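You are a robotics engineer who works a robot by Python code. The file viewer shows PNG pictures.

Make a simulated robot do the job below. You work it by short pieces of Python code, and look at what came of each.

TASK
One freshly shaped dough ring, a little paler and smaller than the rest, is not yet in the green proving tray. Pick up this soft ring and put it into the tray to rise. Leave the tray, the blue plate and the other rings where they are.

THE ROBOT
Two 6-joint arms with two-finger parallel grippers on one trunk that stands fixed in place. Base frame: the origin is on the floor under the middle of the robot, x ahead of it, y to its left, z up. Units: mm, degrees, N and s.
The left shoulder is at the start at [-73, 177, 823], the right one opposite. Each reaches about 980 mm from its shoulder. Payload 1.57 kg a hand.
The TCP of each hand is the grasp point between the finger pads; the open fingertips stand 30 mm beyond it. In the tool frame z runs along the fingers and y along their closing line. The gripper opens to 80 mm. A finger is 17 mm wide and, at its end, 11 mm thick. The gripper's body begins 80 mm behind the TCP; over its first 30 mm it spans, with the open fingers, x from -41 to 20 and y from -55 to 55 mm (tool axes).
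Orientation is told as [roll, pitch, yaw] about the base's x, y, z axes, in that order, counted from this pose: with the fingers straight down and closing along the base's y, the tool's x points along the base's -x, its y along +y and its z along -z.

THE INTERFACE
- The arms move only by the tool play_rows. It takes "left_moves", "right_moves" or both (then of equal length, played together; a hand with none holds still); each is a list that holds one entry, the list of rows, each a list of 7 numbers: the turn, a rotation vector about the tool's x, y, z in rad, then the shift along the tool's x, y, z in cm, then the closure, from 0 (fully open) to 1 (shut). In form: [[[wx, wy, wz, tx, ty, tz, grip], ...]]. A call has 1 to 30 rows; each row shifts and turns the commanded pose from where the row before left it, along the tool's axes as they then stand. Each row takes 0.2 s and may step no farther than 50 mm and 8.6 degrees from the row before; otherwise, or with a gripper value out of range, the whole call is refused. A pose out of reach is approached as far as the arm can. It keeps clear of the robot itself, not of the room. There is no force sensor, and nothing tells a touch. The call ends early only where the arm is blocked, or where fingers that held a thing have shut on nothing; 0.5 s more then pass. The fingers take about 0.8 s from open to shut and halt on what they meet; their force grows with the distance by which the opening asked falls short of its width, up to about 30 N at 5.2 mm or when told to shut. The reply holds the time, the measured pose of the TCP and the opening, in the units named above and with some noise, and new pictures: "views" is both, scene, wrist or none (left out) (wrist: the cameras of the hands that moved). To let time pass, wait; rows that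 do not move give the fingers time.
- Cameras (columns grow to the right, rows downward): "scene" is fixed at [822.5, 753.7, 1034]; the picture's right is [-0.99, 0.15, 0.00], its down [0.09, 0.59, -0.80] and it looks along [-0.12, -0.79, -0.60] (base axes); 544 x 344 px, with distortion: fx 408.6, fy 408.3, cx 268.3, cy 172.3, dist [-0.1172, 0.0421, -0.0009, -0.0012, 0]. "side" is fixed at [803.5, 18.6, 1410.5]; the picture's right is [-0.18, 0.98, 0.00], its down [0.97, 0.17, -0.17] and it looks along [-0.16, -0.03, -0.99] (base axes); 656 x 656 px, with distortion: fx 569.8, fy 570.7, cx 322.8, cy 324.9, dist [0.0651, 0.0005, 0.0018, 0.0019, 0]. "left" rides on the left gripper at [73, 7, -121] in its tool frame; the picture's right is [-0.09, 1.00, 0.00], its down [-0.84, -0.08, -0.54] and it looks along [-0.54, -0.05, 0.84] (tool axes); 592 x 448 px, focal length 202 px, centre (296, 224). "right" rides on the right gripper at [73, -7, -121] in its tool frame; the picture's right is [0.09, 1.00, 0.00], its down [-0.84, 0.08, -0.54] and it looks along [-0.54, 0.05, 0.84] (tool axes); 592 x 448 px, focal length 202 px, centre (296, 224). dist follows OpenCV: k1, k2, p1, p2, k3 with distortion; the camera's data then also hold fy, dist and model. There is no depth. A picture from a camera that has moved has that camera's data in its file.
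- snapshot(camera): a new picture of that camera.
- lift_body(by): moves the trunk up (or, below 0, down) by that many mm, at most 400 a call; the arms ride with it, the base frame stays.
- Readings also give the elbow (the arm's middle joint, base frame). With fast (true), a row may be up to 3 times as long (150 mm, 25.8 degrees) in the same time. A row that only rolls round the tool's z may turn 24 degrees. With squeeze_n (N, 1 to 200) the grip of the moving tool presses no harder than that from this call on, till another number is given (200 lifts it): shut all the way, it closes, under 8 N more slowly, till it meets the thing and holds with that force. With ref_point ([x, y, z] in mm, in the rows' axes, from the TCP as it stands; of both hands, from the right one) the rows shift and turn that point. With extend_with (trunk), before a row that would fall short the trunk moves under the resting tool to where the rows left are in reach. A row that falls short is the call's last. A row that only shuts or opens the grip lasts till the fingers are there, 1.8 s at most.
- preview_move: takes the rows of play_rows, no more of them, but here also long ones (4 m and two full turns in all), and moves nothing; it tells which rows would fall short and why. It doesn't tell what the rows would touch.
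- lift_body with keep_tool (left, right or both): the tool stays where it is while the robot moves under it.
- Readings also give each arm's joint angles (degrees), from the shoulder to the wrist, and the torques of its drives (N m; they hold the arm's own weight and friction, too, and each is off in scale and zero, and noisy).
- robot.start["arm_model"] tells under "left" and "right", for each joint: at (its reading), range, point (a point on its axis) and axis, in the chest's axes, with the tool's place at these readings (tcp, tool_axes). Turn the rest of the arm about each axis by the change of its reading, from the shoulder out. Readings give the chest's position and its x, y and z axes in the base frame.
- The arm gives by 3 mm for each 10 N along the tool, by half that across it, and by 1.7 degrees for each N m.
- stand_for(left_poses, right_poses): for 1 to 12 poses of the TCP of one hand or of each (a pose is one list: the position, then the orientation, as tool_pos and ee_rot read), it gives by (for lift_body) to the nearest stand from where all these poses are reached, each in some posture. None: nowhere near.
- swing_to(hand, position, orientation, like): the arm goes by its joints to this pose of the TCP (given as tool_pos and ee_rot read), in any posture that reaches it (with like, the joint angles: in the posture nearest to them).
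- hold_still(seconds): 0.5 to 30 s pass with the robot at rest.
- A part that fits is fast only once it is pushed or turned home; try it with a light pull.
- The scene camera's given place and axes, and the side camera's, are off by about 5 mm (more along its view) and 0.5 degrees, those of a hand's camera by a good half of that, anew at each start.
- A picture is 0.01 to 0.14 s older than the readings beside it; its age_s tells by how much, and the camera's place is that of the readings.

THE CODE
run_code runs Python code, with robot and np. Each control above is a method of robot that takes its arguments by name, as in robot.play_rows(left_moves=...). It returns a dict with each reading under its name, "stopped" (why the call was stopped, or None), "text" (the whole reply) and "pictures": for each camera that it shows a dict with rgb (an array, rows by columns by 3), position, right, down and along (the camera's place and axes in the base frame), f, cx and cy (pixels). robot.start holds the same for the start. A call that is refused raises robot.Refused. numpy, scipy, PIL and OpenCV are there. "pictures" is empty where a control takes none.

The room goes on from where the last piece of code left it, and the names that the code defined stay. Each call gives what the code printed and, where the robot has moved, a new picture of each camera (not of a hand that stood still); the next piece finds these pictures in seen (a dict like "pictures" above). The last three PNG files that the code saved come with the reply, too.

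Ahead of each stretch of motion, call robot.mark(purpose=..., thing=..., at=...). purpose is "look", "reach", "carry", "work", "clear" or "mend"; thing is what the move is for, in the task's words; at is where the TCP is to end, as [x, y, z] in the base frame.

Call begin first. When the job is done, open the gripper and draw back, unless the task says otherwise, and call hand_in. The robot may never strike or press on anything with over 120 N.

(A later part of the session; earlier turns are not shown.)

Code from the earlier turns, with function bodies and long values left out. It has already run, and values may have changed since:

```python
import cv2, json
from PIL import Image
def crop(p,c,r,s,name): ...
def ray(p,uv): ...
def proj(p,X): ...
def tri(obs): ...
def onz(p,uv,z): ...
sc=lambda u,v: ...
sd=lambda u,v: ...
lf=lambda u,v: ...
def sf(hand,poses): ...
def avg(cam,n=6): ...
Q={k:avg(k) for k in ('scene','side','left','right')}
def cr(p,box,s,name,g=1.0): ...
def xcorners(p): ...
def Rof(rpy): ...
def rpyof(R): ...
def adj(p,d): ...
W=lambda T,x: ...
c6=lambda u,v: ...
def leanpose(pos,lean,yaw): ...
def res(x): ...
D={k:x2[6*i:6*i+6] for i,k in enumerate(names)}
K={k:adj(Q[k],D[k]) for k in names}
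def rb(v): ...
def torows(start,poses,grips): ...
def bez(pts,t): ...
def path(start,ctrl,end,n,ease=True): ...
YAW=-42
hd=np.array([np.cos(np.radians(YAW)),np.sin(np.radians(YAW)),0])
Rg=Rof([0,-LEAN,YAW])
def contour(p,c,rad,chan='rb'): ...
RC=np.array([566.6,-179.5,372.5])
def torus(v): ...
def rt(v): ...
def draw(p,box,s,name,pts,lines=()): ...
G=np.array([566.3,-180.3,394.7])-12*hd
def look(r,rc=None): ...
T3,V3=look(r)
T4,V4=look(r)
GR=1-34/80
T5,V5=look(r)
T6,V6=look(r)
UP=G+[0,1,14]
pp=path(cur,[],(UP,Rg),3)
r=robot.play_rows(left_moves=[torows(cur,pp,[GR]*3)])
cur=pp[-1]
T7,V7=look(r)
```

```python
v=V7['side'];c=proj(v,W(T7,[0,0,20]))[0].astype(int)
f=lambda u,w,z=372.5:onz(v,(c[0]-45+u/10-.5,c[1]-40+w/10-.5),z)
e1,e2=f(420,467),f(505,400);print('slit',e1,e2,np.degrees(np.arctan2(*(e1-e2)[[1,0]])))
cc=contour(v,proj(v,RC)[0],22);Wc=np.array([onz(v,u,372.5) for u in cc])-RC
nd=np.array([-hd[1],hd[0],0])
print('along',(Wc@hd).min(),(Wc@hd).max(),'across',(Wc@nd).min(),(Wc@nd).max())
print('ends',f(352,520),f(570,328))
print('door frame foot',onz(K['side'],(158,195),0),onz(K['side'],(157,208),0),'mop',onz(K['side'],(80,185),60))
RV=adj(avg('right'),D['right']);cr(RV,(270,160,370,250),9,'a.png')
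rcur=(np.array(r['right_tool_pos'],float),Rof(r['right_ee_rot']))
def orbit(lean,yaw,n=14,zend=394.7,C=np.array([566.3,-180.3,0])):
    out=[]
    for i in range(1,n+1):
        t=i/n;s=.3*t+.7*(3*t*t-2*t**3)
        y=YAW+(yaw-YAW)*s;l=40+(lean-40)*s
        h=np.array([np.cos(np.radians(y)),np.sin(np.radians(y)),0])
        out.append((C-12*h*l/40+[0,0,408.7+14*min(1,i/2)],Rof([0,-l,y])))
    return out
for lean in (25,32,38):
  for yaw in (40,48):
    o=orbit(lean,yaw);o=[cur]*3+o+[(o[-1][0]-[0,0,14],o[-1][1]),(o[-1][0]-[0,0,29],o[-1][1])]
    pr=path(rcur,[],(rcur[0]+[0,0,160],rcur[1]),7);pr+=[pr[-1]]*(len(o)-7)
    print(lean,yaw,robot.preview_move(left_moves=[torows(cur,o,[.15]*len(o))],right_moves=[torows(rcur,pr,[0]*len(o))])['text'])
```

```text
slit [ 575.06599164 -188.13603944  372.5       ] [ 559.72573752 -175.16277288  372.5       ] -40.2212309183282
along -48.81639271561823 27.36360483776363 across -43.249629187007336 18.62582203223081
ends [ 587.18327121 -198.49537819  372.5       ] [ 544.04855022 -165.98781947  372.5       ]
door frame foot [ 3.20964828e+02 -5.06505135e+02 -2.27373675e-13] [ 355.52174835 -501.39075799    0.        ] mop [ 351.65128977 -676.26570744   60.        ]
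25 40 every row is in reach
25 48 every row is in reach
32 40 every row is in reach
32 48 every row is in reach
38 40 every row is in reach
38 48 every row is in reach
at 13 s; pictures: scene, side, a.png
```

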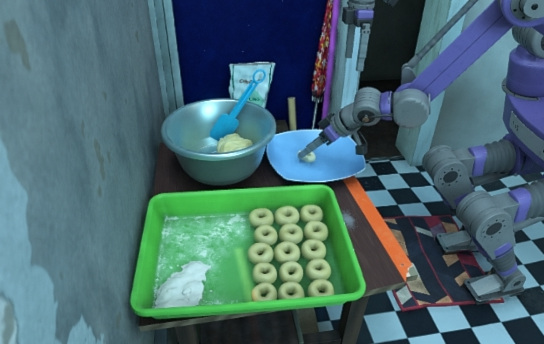

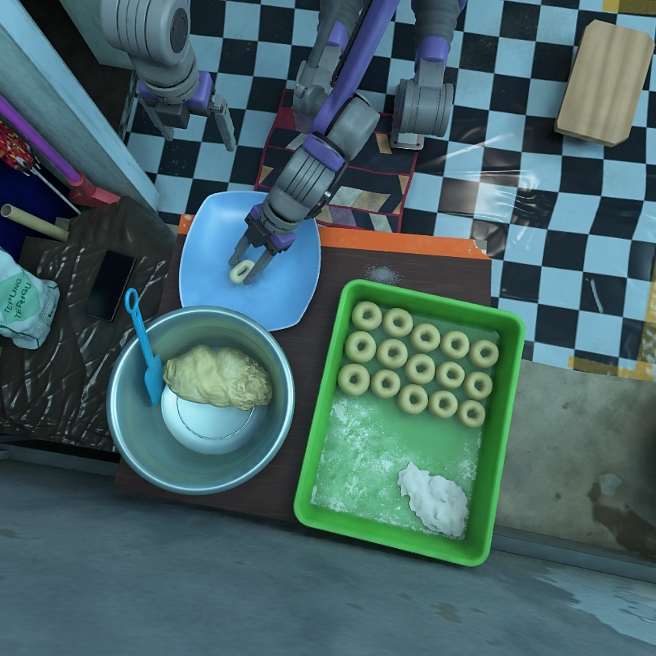

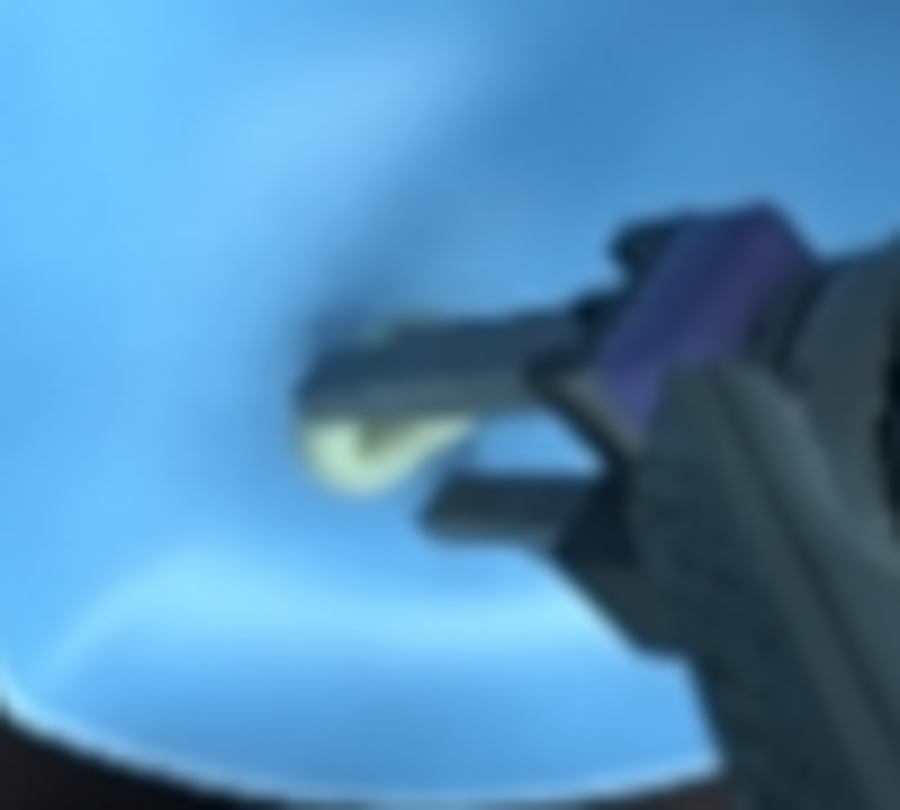

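```python
LE2,YA2=36,49
o=[(cur[0]+[0,0,7],cur[1]),(cur[0]+[0,0,13],cur[1])]+[(np.array([p[0],p[1],422.7]),R) for p,R in orbit(LE2,YA2,15)]
pr=path(rcur,[],(rcur[0]+[0,0,145],rcur[1]),6);pr+=[pr[-1]]*(len(o)-6)
lr=torows(cur,o,[.15]*len(o));rr=torows(rcur,pr,[0]*len(o))
print(np.degrees([np.linalg.norm(q[:3]) for q in lr]).round(1))
pv=robot.preview_move(left_moves=[lr],right_moves=[rr])['text'];print(pv)
if pv.startswith('every'):
    robot.mark(purpose="mend",thing="pale dough ring",at=[float(o[-1][0][0]),float(o[-1][0][1]),395.])
    r=robot.play_rows(left_moves=[lr],right_moves=[rr]);cur=o[-1];rcur=pr[-1]
    print(r['text'],cur[0])
    T8,V8=look(r)
    cr(V8['left'],(220,130,370,230),7,'a.png')
```

```text
[0.  0.  2.6 4.1 5.4 6.4 7.2 7.7 8.1 8.2 8.1 7.7 7.2 6.4 5.4 4.1 2.6]
every row is in reach
time_s: 16.6
left_tool_pos: [559.6, -188.3, 422.2]
left_ee_rot: [-0.1, -36.0, 49.4]
left_finger_gap: 68.1
left_joint angles: [-40.3, 68.3, 0.0, 111.2, -45.6, 81.6, 96.8]
left_joint torques: [-5.19, -24.17, 0.47, -7.25, -0.82, 0.25, 0.16]
left_elbow: [213.0, -30.1, 784.5]
right_tool_pos: [441.3, -232.6, 794.5]
right_ee_rot: [0.0, -0.1, 0.0]
right_finger_gap: 79.9
right_joint angles: [7.8, 0.8, 0.0, 78.3, 2.0, 76.0, -8.1]
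right_joint torques: [2.65, -15.82, -0.04, -9.32, 0.39, -0.14, 0.04]
right_elbow: [31.2, -178.4, 1050.8]
left joints allow a turn about the tool's z of: [260.0, -70.0]
right joints allow a turn about the tool's z of: [180.0, -160.0]
trunk travel left (down, up): [-1.0, 326.0]
chest position: [-86.3, -0.2, 726.5]
chest axes: [[0.9701, 0.0, -0.2425], [0.0, 1.0, 0.0], [0.2425, 0.0, 0.9701]] [ 559.21456249 -188.45086347  422.7       ]
at 17 s; pictures: scene, right, left, side, b.png, c.png, a.png
```

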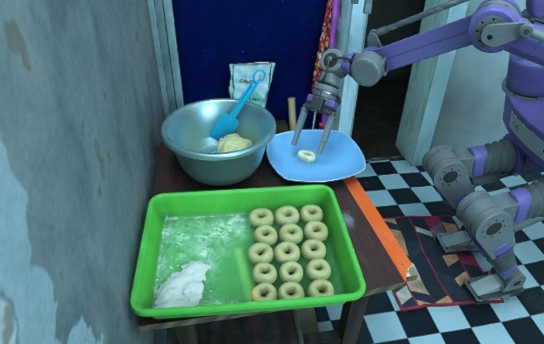

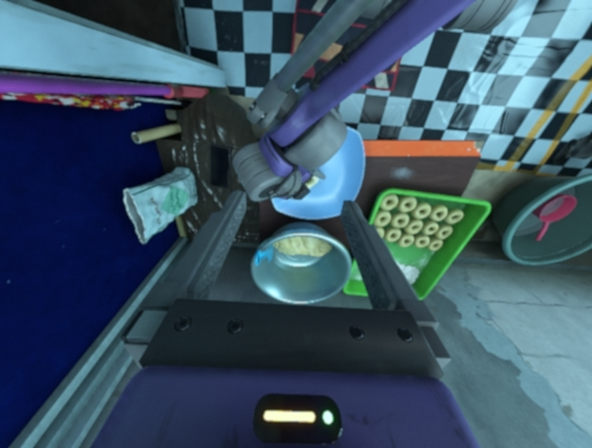

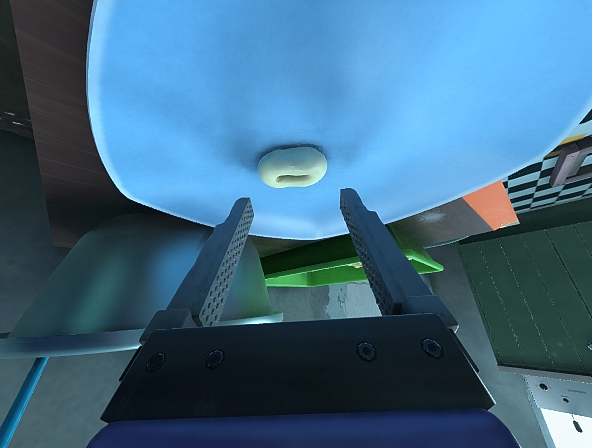

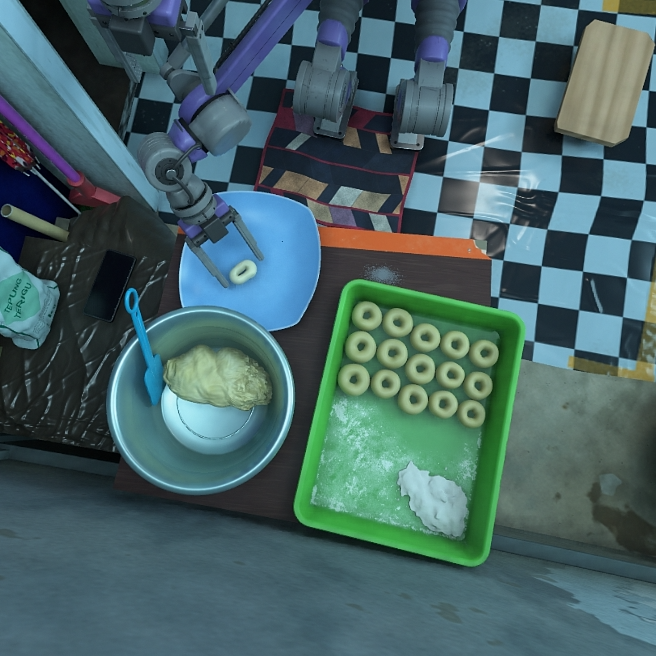

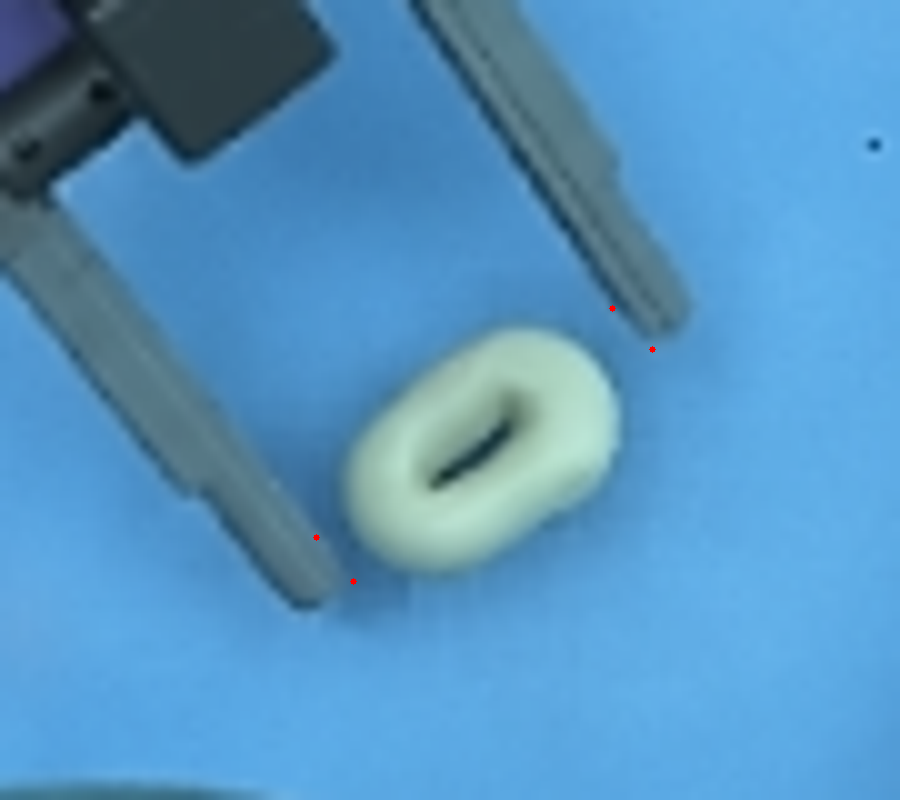

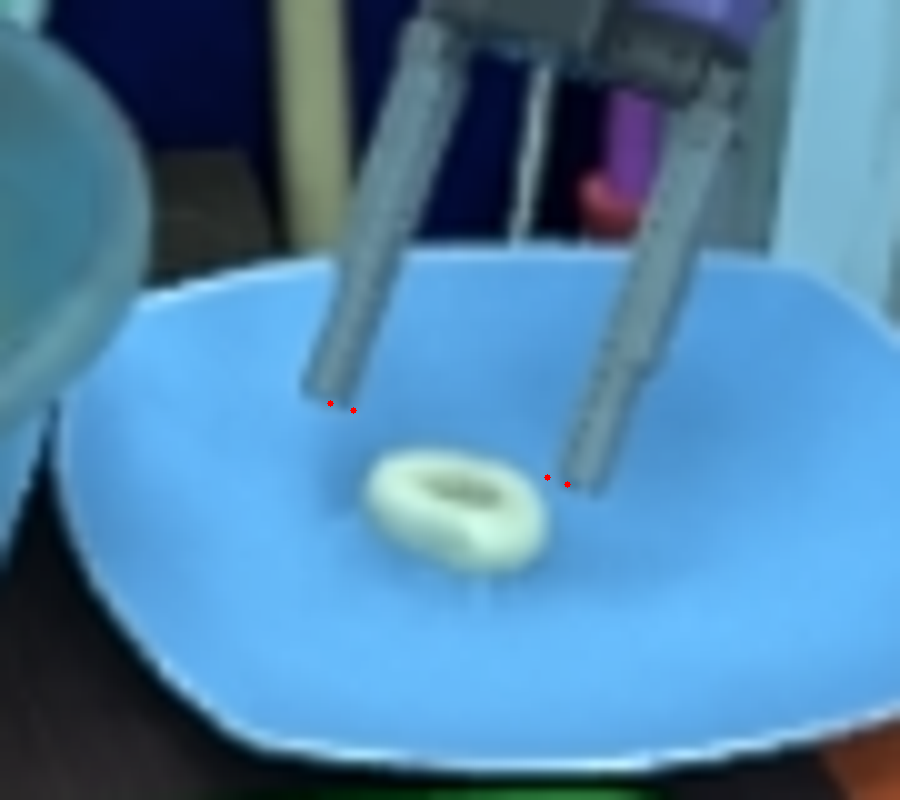

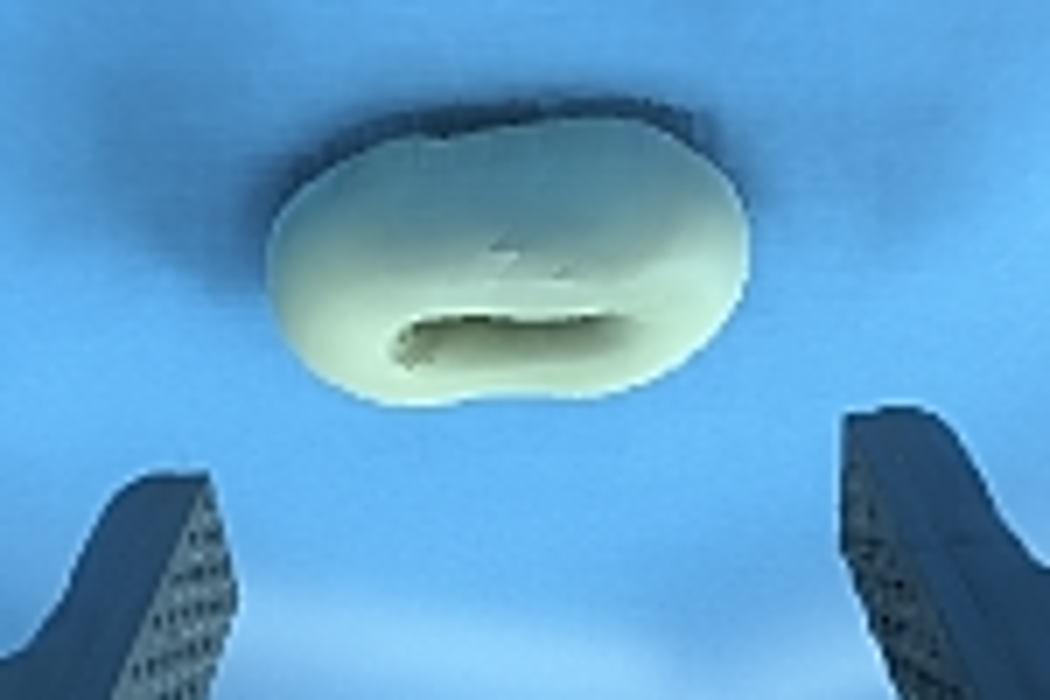

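```python
def ringmask(v,c0,z=372.5,rad=22):
    c=proj(v,c0)[0];u0,v0=int(c[0])-rad,int(c[1])-rad;s=8
    a=cv2.resize(v['rgb'][v0:v0+2*rad,u0:u0+2*rad].astype(np.float32),None,fx=s,fy=s,interpolation=cv2.INTER_CUBIC)
    m=((a[...,1]-a[...,2]>-8)&(a[...,1]>128)&(a[...,0]>100)).astype(np.uint8)
    cs,_=cv2.findContours(m,cv2.RETR_EXTERNAL,cv2.CHAIN_APPROX_NONE)
    cc=(max(cs,key=cv2.contourArea)[:,0]+.5)/s-.5+[u0,v0]
    return np.array([onz(v,u,z) for u in cc[::3]])
print('start',cv2.fitEllipse(ringmask(K['side'],RC)[:,:2].astype(np.float32)))
el=cv2.fitEllipse(ringmask(V8['side'],RC)[:,:2].astype(np.float32));print('now',el)
h2=np.array([np.cos(np.radians(YA2)),np.sin(np.radians(YA2)),0])
G2=np.array([*el[0],395.])-11.8*h2;print(G2)
assert np.linalg.norm(G2[:2]-cur[0][:2])<5
pp=path(cur,[],(G2,cur[1]),4)
robot.mark(purpose="mend",thing="pale dough ring",at=[float(v) for v in G2.round()])
GR=1-44/80
r=robot.play_rows(left_moves=[torows(cur,pp,[.15]*4)+[[0,0,0,0,0,0,GR]]]);cur=pp[-1]
print(r['stopped'],r['time_s'],r['left_tool_pos'],r['left_finger_gap'])
T9,V9=look(r)
```

```text
start ((566.8619995117188, -179.99752807617188), (44.047401428222656, 46.236045837402344), 126.34039306640625)
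now ((566.2789306640625, -180.08956909179688), (35.84800720214844, 54.0375862121582), 46.532222747802734)
[ 558.53743412 -188.99514214  395.        ]
None 19.6 [559.7, -188.1, 394.1] 43.8
at 20 s; pictures: scene, left, side, a.png, b.png, c.png
```

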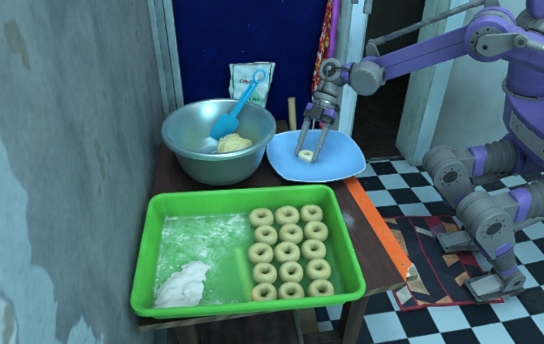

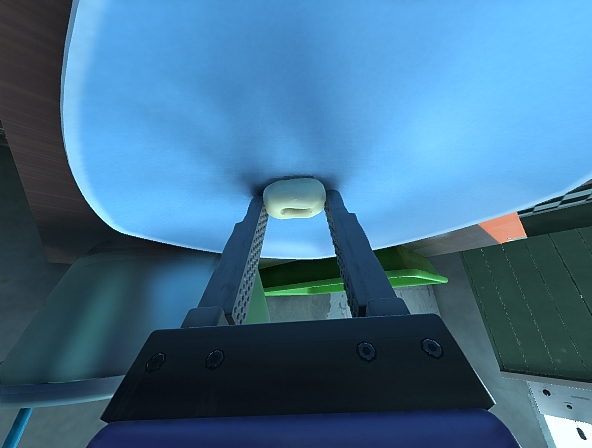

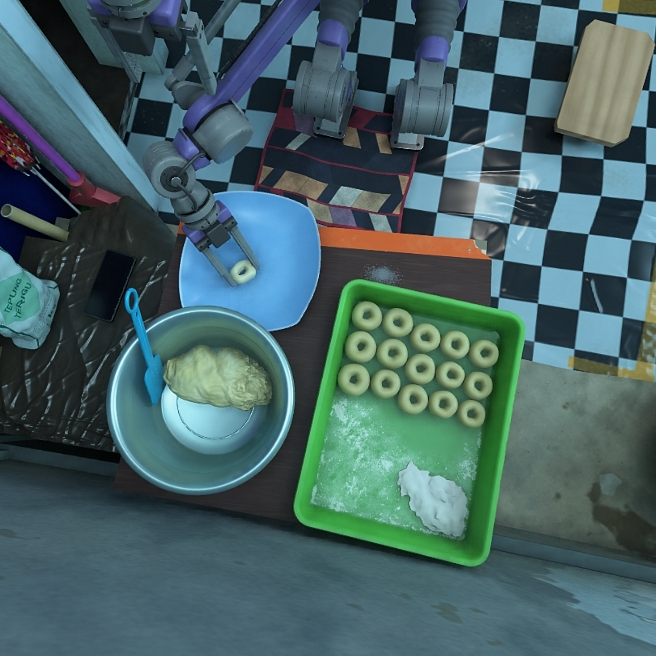

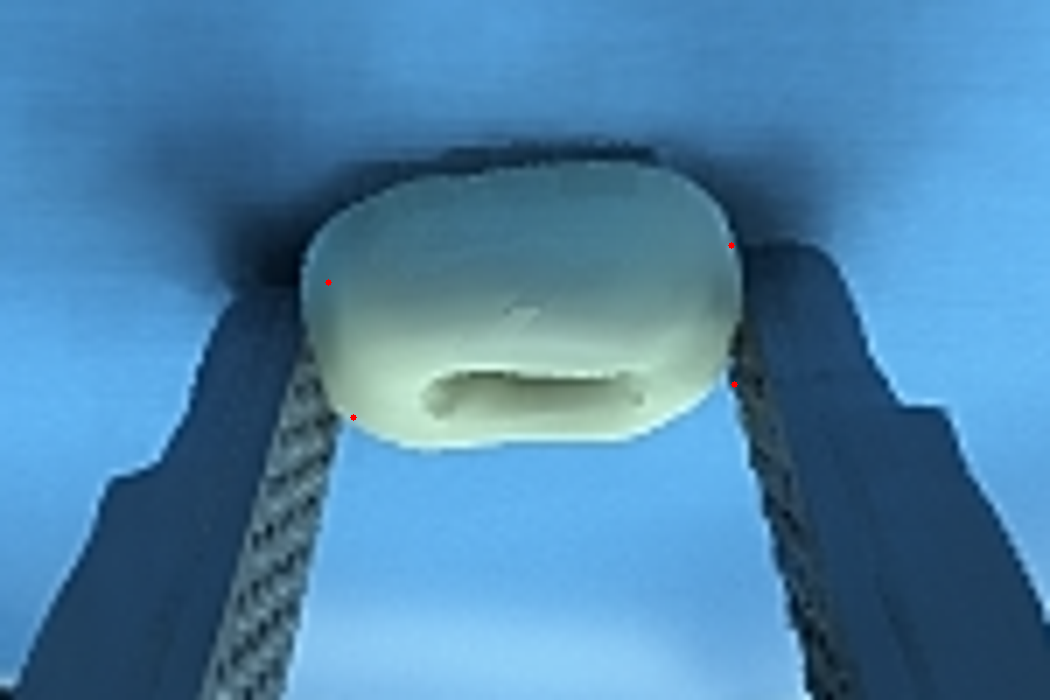

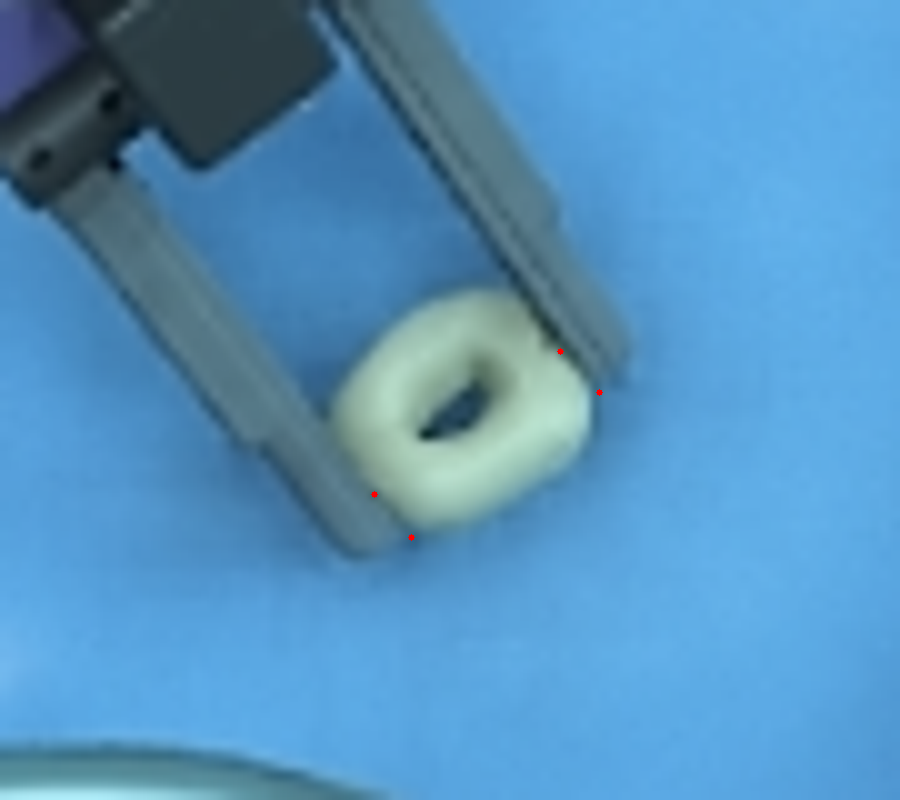

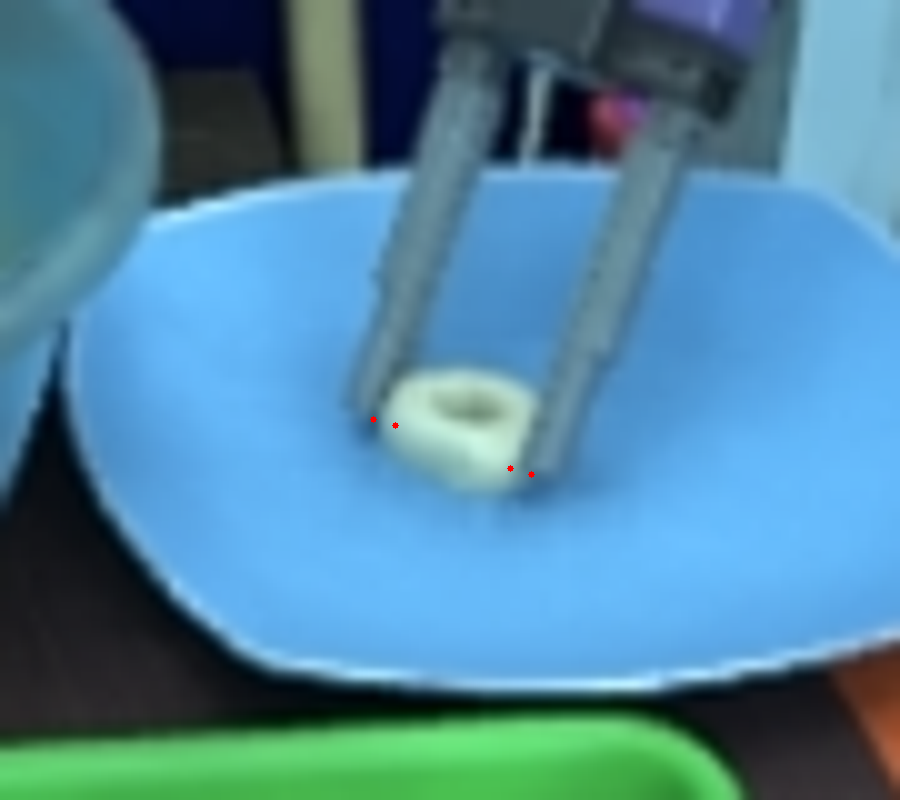

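```python
GR=1-39/80
robot.mark(purpose="carry",thing="pale dough ring",at=[776,101,392])
UP=G2+[0,2,22]
pp=path(cur,[],(UP,cur[1]),3)
r=robot.play_rows(left_moves=[[[0,0,0,0,0,0,GR]]+torows(cur,pp,[GR]*3)]);cur=pp[-1]
print(r['stopped'],r['time_s'],r['left_tool_pos'],r['left_finger_gap'])
T10,V10=look(r)
for ln in (36,37,38,39):
    Rp=Rof([0,-ln,-5]);PL=np.array([776,101,392.5])
    p3=path(cur,[cur[0]+[0,15,85],[650,70,490],PL+[-12,0,75]],(PL+[0,0,12],Rp),18)
    print(ln,robot.preview_move(left_moves=[torows(cur,p3+[(PL,Rp),(PL+[4,0,0],Rp)],[GR]*20)])['text'])
```

```text
None 21.7 [559.2, -188.1, 415.1] 39.3
36 every row is in reach
37 every row is in reach
38 every row is in reach
39 every row is in reach
at 22 s; pictures: scene, left, side, a.png, b.png, c.png
```

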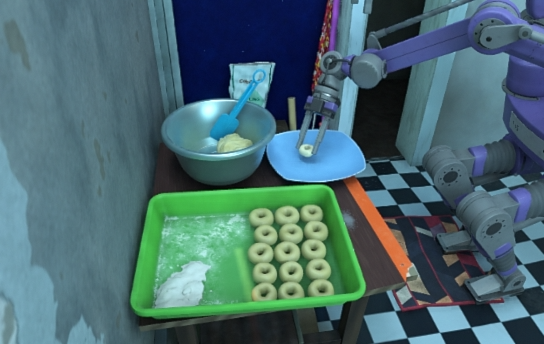

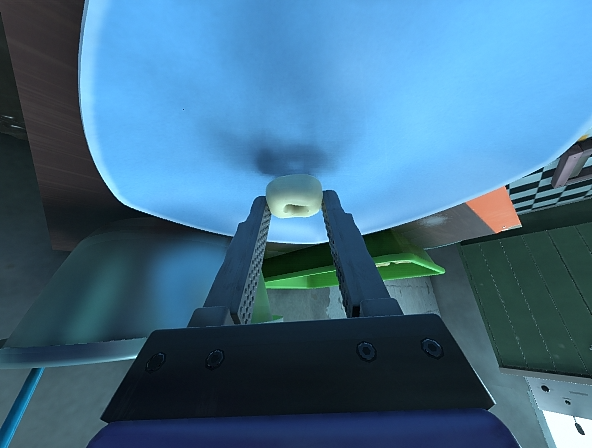

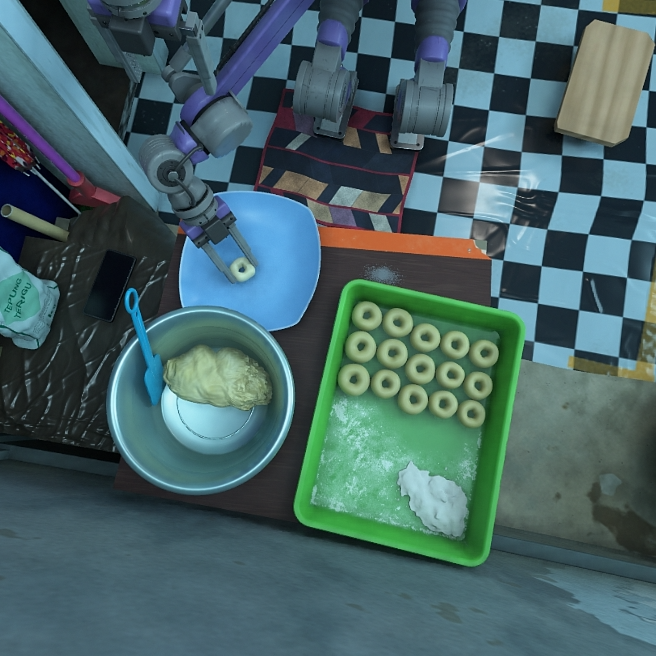

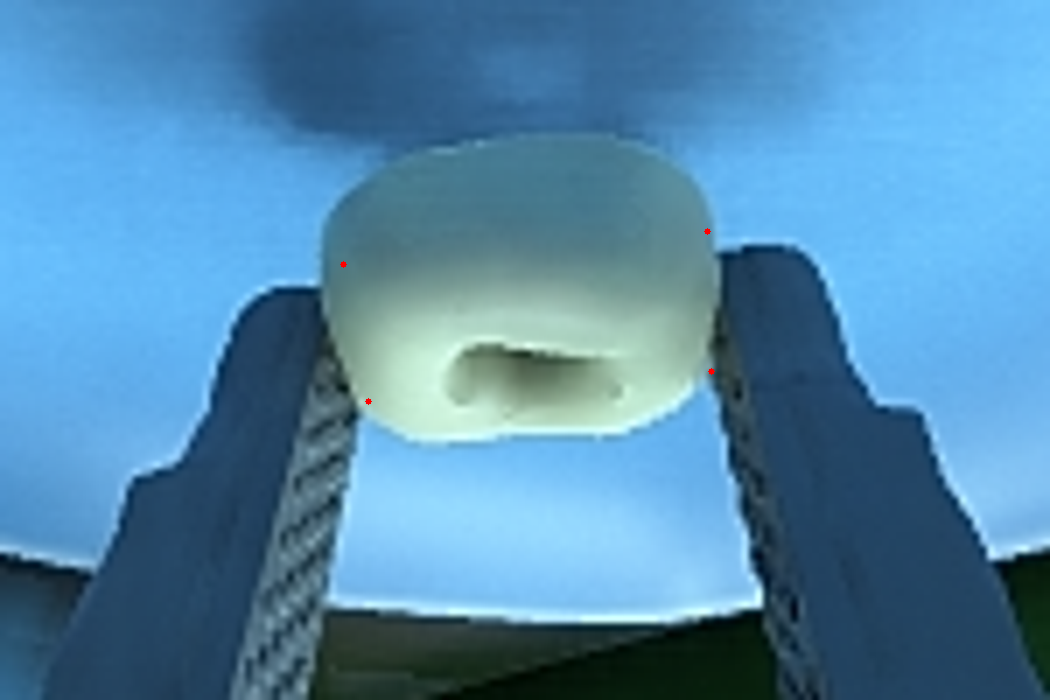

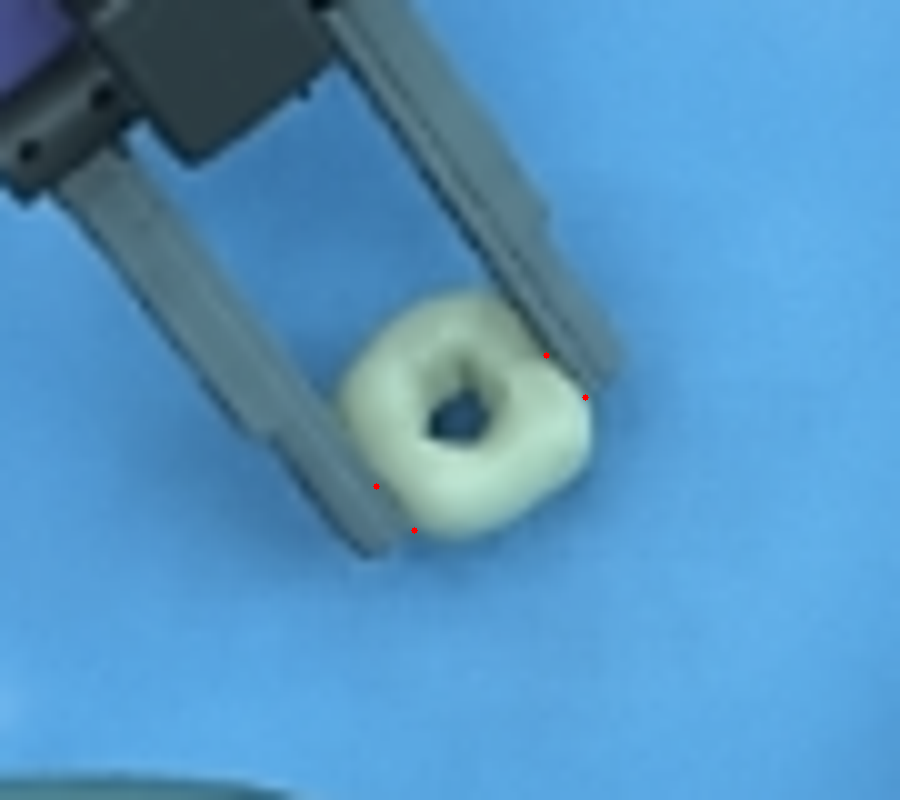

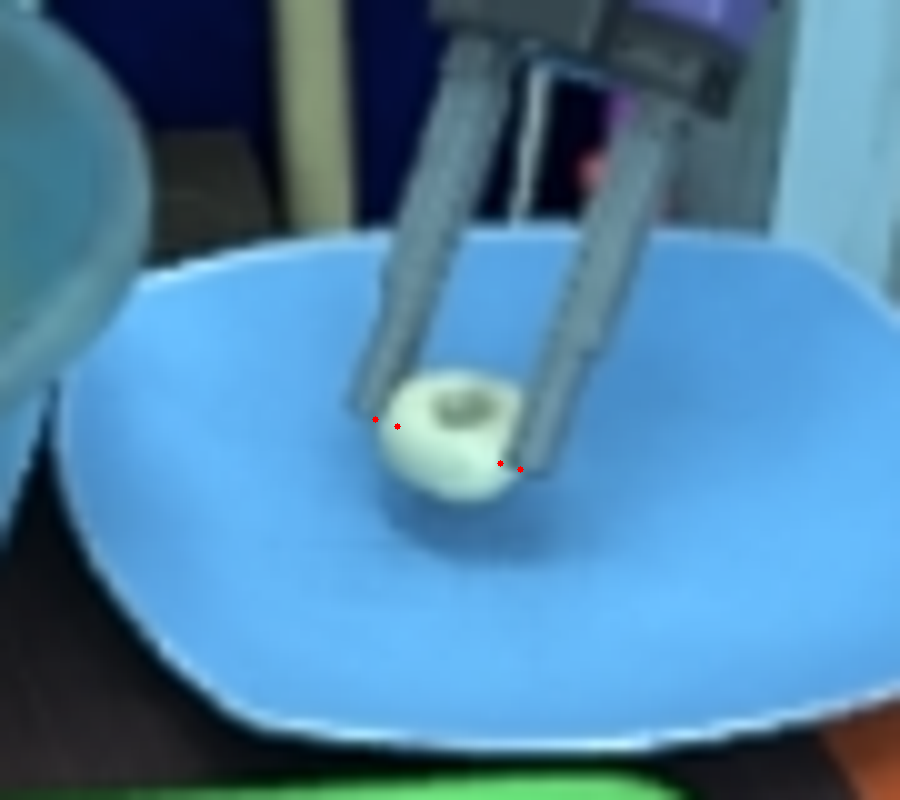

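```python
Rp=Rof([0,-38,-5]);PL=np.array([777,102,392.5])
p3=path(cur,[cur[0]+[8,70,55],[650,85,505],PL+[-18,0,62]],(PL+[0,0,14],Rp),16)
rows=torows(cur,p3,[GR]*16)
print('link joint',tri([(V10['scene'],(373,41)),(V10['side'],(174,84))]))
for (p,R),q in zip(p3,rows):
    ringc=p+R@[0,0,25];cam=p+R@[73,7,-121];wr=p-220*R[:,2]
    pts=[p+R@np.array(a) for a in ([-41,-55,-80],[-41,55,-80],[-8,-31,30],[-8,31,30])]
    db=min(np.hypot(a[0]-805,a[1]+181)-148 for a in pts)
    print(ringc.round(),'cam',cam.round(),'wrist',wr.round(),'bowl',round(db),'step',round(np.linalg.norm(q[3:6])*10),round(np.degrees(np.linalg.norm(q[:3])),1))
print(robot.preview_move(left_moves=[rows])['text'])
```

```text
link joint (array([ 383.5, -270.5,  663.4]), [4.0, 4.0])
[ 569. -169.  402.] cam [ 467. -271.  477.] wrist [ 472. -276.  600.] bowl 58 step 9 1.3
[ 573. -156.  410.] cam [ 466. -254.  485.] wrist [ 471. -259.  608.] bowl 56 step 16 2.1
[ 579. -136.  420.] cam [ 467. -229.  495.] wrist [ 472. -234.  618.] bowl 52 step 24 2.8
[ 589. -109.  431.] cam [ 472. -195.  505.] wrist [ 477. -200.  628.] bowl 49 step 31 3.4
[604. -76. 441.] cam [ 481. -154.  515.] wrist [ 485. -160.  638.] bowl 47 step 38 3.9
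[624. -40. 448.] cam [ 495. -109.  522.] wrist [ 498. -115.  645.] bowl 47 step 42 4.3
[647.  -4. 452.] cam [513. -63. 525.] wrist [515. -69. 648.] bowl 49 step 43 4.5
[673.  28. 453.] cam [534. -20. 525.] wrist [536. -26. 648.] bowl 55 step 42 4.6
[699.  55. 449.] cam [557.  19. 521.] wrist [558.  12. 644.] bowl 64 step 39 4.6
[724.  76. 441.] cam [580.  50. 513.] wrist [579.  43. 636.] bowl 72 step 34 4.5
[746.  89. 431.] cam [600.  74. 502.] wrist [599.  67. 625.] bowl 78 step 28 4.3
[764.  97. 420.] cam [617.  92. 491.] wrist [615.  85. 614.] bowl 83 step 23 3.9
[777. 100. 409.] cam [630. 104. 479.] wrist [627.  97. 602.] bowl 85 step 18 3.4
[786. 101. 399.] cam [639. 112. 469.] wrist [635. 105. 592.] bowl 86 step 13 2.8
[790. 101. 391.] cam [644. 117. 462.] wrist [640. 111. 585.] bowl 87 step 9 2.1
[792. 101. 387.] cam [646. 120. 457.] wrist [642. 114. 580.] bowl 87 step 5 1.3
every row is in reach
at 22 s; pictures: scene, side
```

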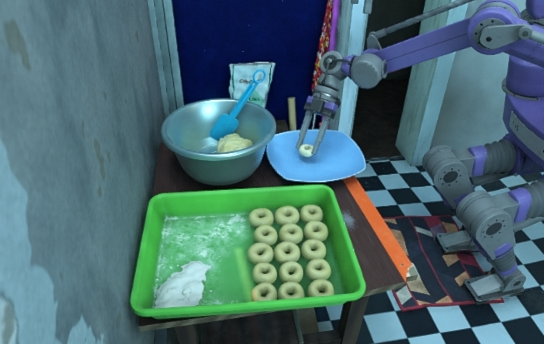

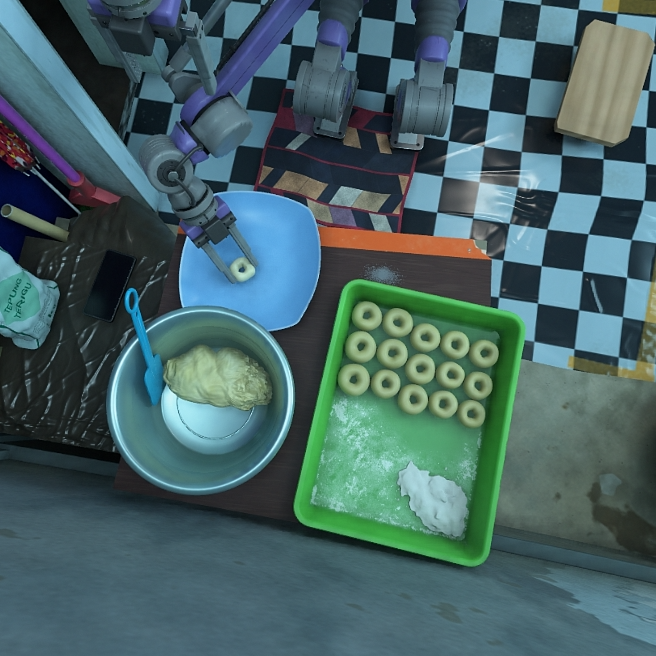

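```python
robot.mark(purpose="carry",thing="pale dough ring",at=[float(v) for v in PL])
r=robot.play_rows(left_moves=[rows]);cur=p3[-1]
print(r['text'],cur[0])
T11,V11=look(r)
```

```text
time_s: 25.2
left_tool_pos: [777.4, 102.0, 405.7]
left_ee_rot: [-0.3, -38.1, -4.6]
left_finger_gap: 39.3
left_joint angles: [-4.9, 66.7, 0.0, 108.9, -1.2, 38.0, 0.3]
left_joint torques: [-1.18, -25.02, 0.47, -8.02, -0.27, -0.55, 0.16]
left_elbow: [282.0, 149.2, 775.5]
right_tool_pos: [441.3, -232.6, 794.5]
right_ee_rot: [0.1, -0.1, 0.0]
right_finger_gap: 79.9
right_joint angles: [7.8, 0.8, 0.0, 78.3, 2.0, 76.0, -8.1]
right_joint torques: [2.14, -15.47, -0.11, -10.26, 0.37, -0.12, 0.09]
right_elbow: [31.2, -178.4, 1050.8]
left joints allow a turn about the tool's z of: [170.0, -170.0]
trunk travel left (down, up): [-1.0, 326.0]
chest position: [-86.4, -0.2, 726.5]
chest axes: [[0.9702, 0.0, -0.2425], [0.0, 1.0, 0.0], [0.2425, 0.0, 0.9702]] [777.  102.  406.5]
at 25 s; pictures: scene, left, side, a.png, b.png, c.png
```

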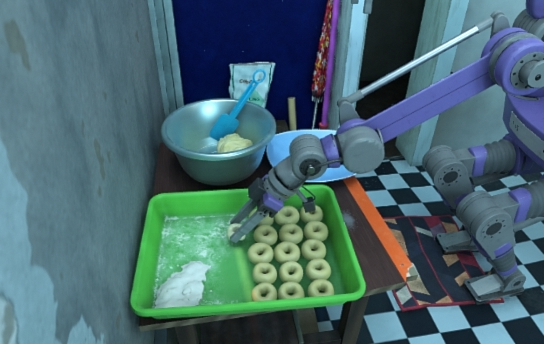

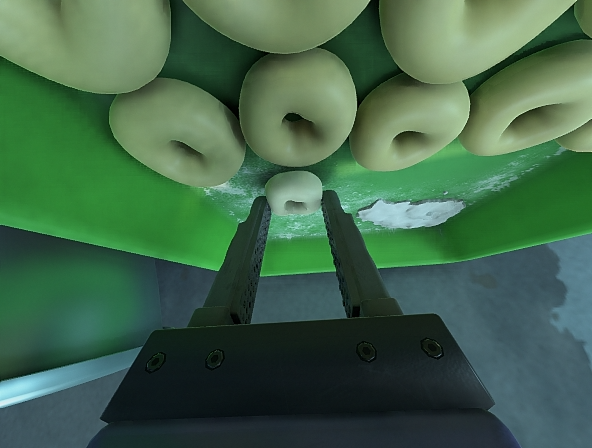

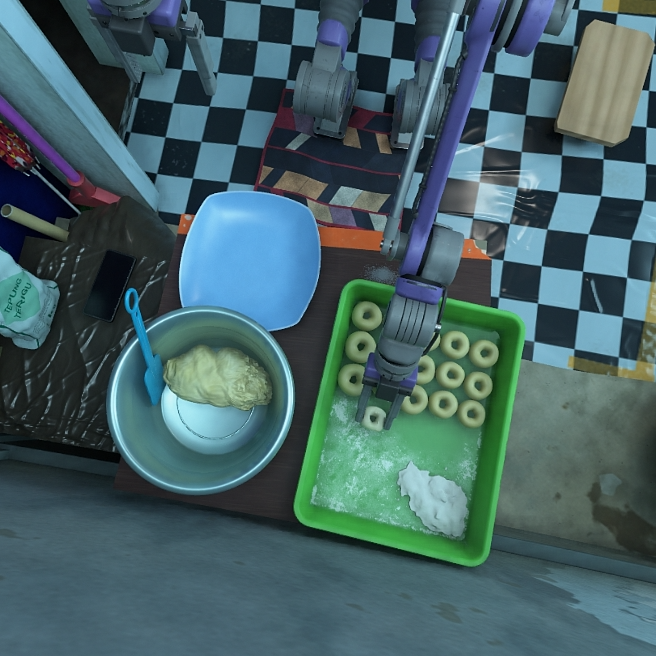

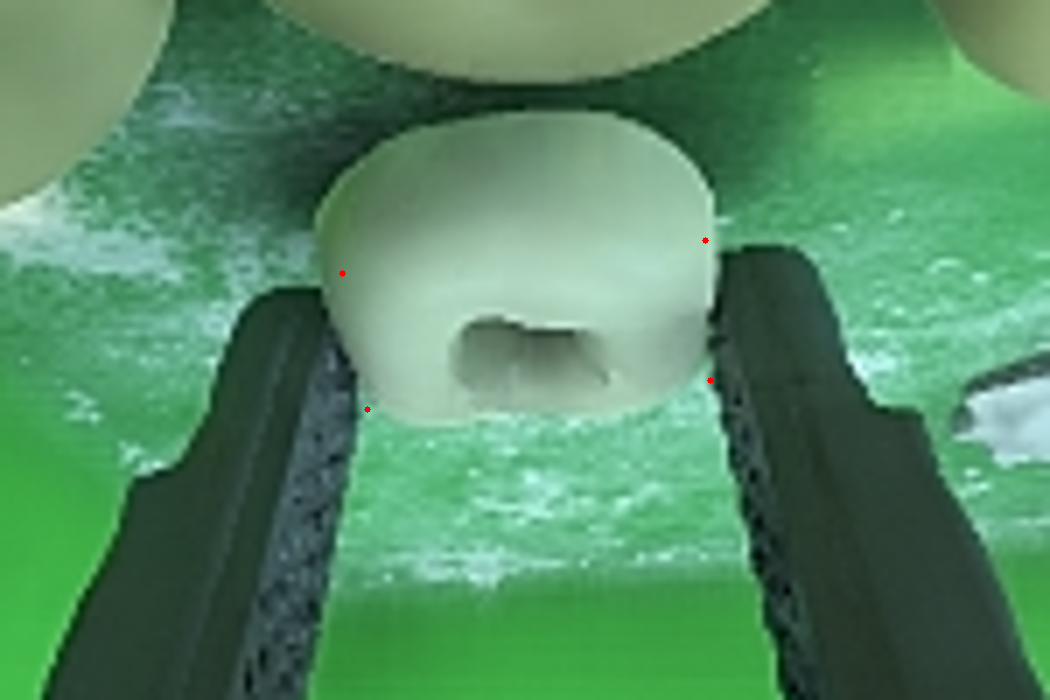

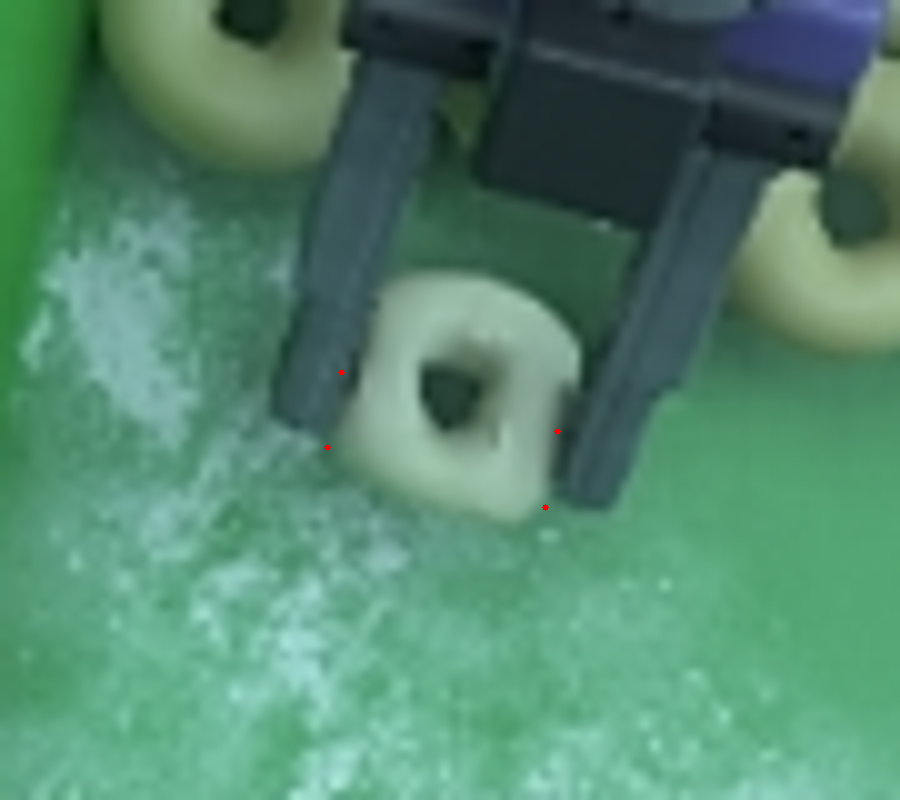

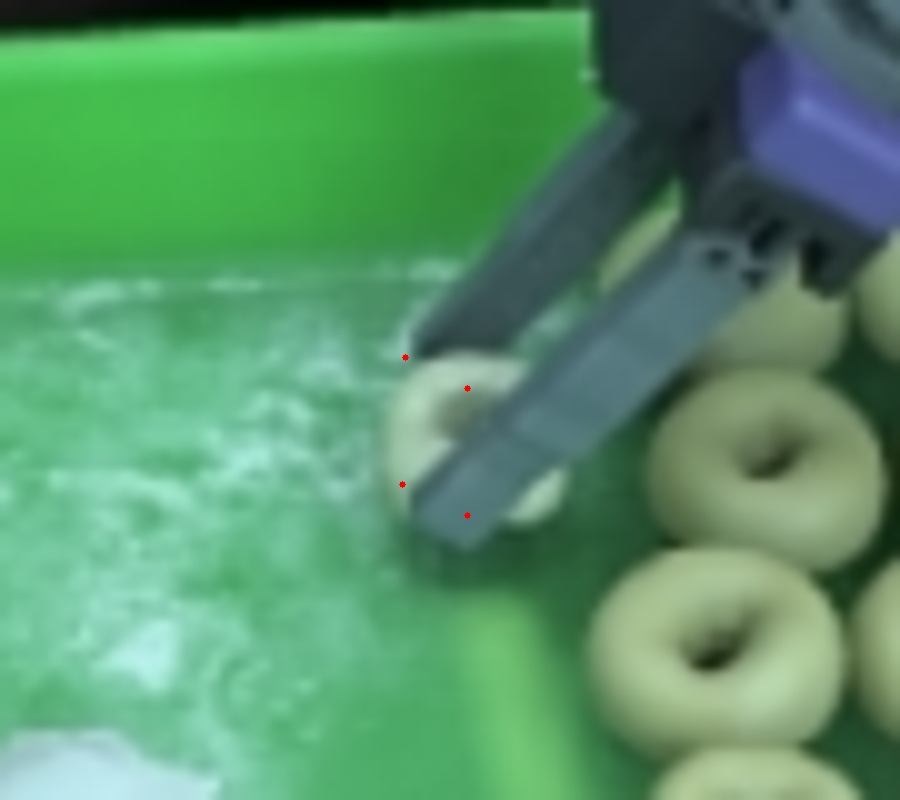

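```python
PL=np.array([777,102,395.3])
pp=path(cur,[],(PL,Rp),2)
robot.mark(purpose="carry",thing="pale dough ring",at=[float(v) for v in PL])
r=robot.play_rows(left_moves=[torows(cur,pp,[GR]*2)]);cur=pp[-1]
print(r['stopped'],r['left_tool_pos'],r['left_finger_gap'])
assert r['stopped'] is None
END=np.array([660,125,560.])
GO=1-58/80
pp=path(cur,[PL+[-28,2,65]],(END,Rp),8)
robot.mark(purpose="clear",thing="pale dough ring",at=[float(v) for v in END])
r=robot.play_rows(left_moves=[[[0,0,0,0,0,0,GO]]+torows(cur,pp,[GO,GO,GO,0,0,0,0,0])]);cur=pp[-1]
print(r['text'])
VE={k:adj(avg(k),D[k]) for k in ('left','side','scene')}
cr(VE['side'],(320,350,440,460),8,'a.png')
cr(VE['scene'],(190,195,300,285),9,'b.png')
d=np.abs(VE['side']['rgb'].astype(int)-Q['side']['rgb'].astype(int)).clip(0,85)*3
Image.fromarray(d.astype(np.uint8)).save('c.png')
```

```text
None [777.6, 101.7, 394.4] 39.3
time_s: 28.6
left_tool_pos: [661.3, 124.6, 560.3]
left_ee_rot: [-0.3, -38.2, -4.6]
left_finger_gap: 80.1
left_joint angles: [-4.1, 31.3, 0.0, 116.2, -0.1, 37.9, -1.1]
left_joint torques: [-0.61, -18.43, 0.41, -7.5, -0.19, -0.49, 0.06]
left_elbow: [188.2, 163.6, 960.4]
right_tool_pos: [441.2, -232.6, 794.6]
right_ee_rot: [0.1, -0.1, 0.0]
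right_finger_gap: 79.9
right_joint angles: [7.8, 0.8, 0.0, 78.3, 2.0, 76.0, -8.1]
right_joint torques: [2.19, -16.18, -0.37, -9.72, 0.34, -0.26, 0.08]
right_elbow: [31.2, -178.4, 1050.8]
left joints allow a turn about the tool's z of: [170.0, -170.0]
trunk travel left (down, up): [-1.0, 326.0]
chest position: [-86.4, -0.2, 726.4]
chest axes: [[0.9702, 0.0, -0.2424], [0.0, 1.0, 0.0], [0.2424, 0.0, 0.9702]]
at 29 s; pictures: scene, left, side, a.png, b.png, c.png
```

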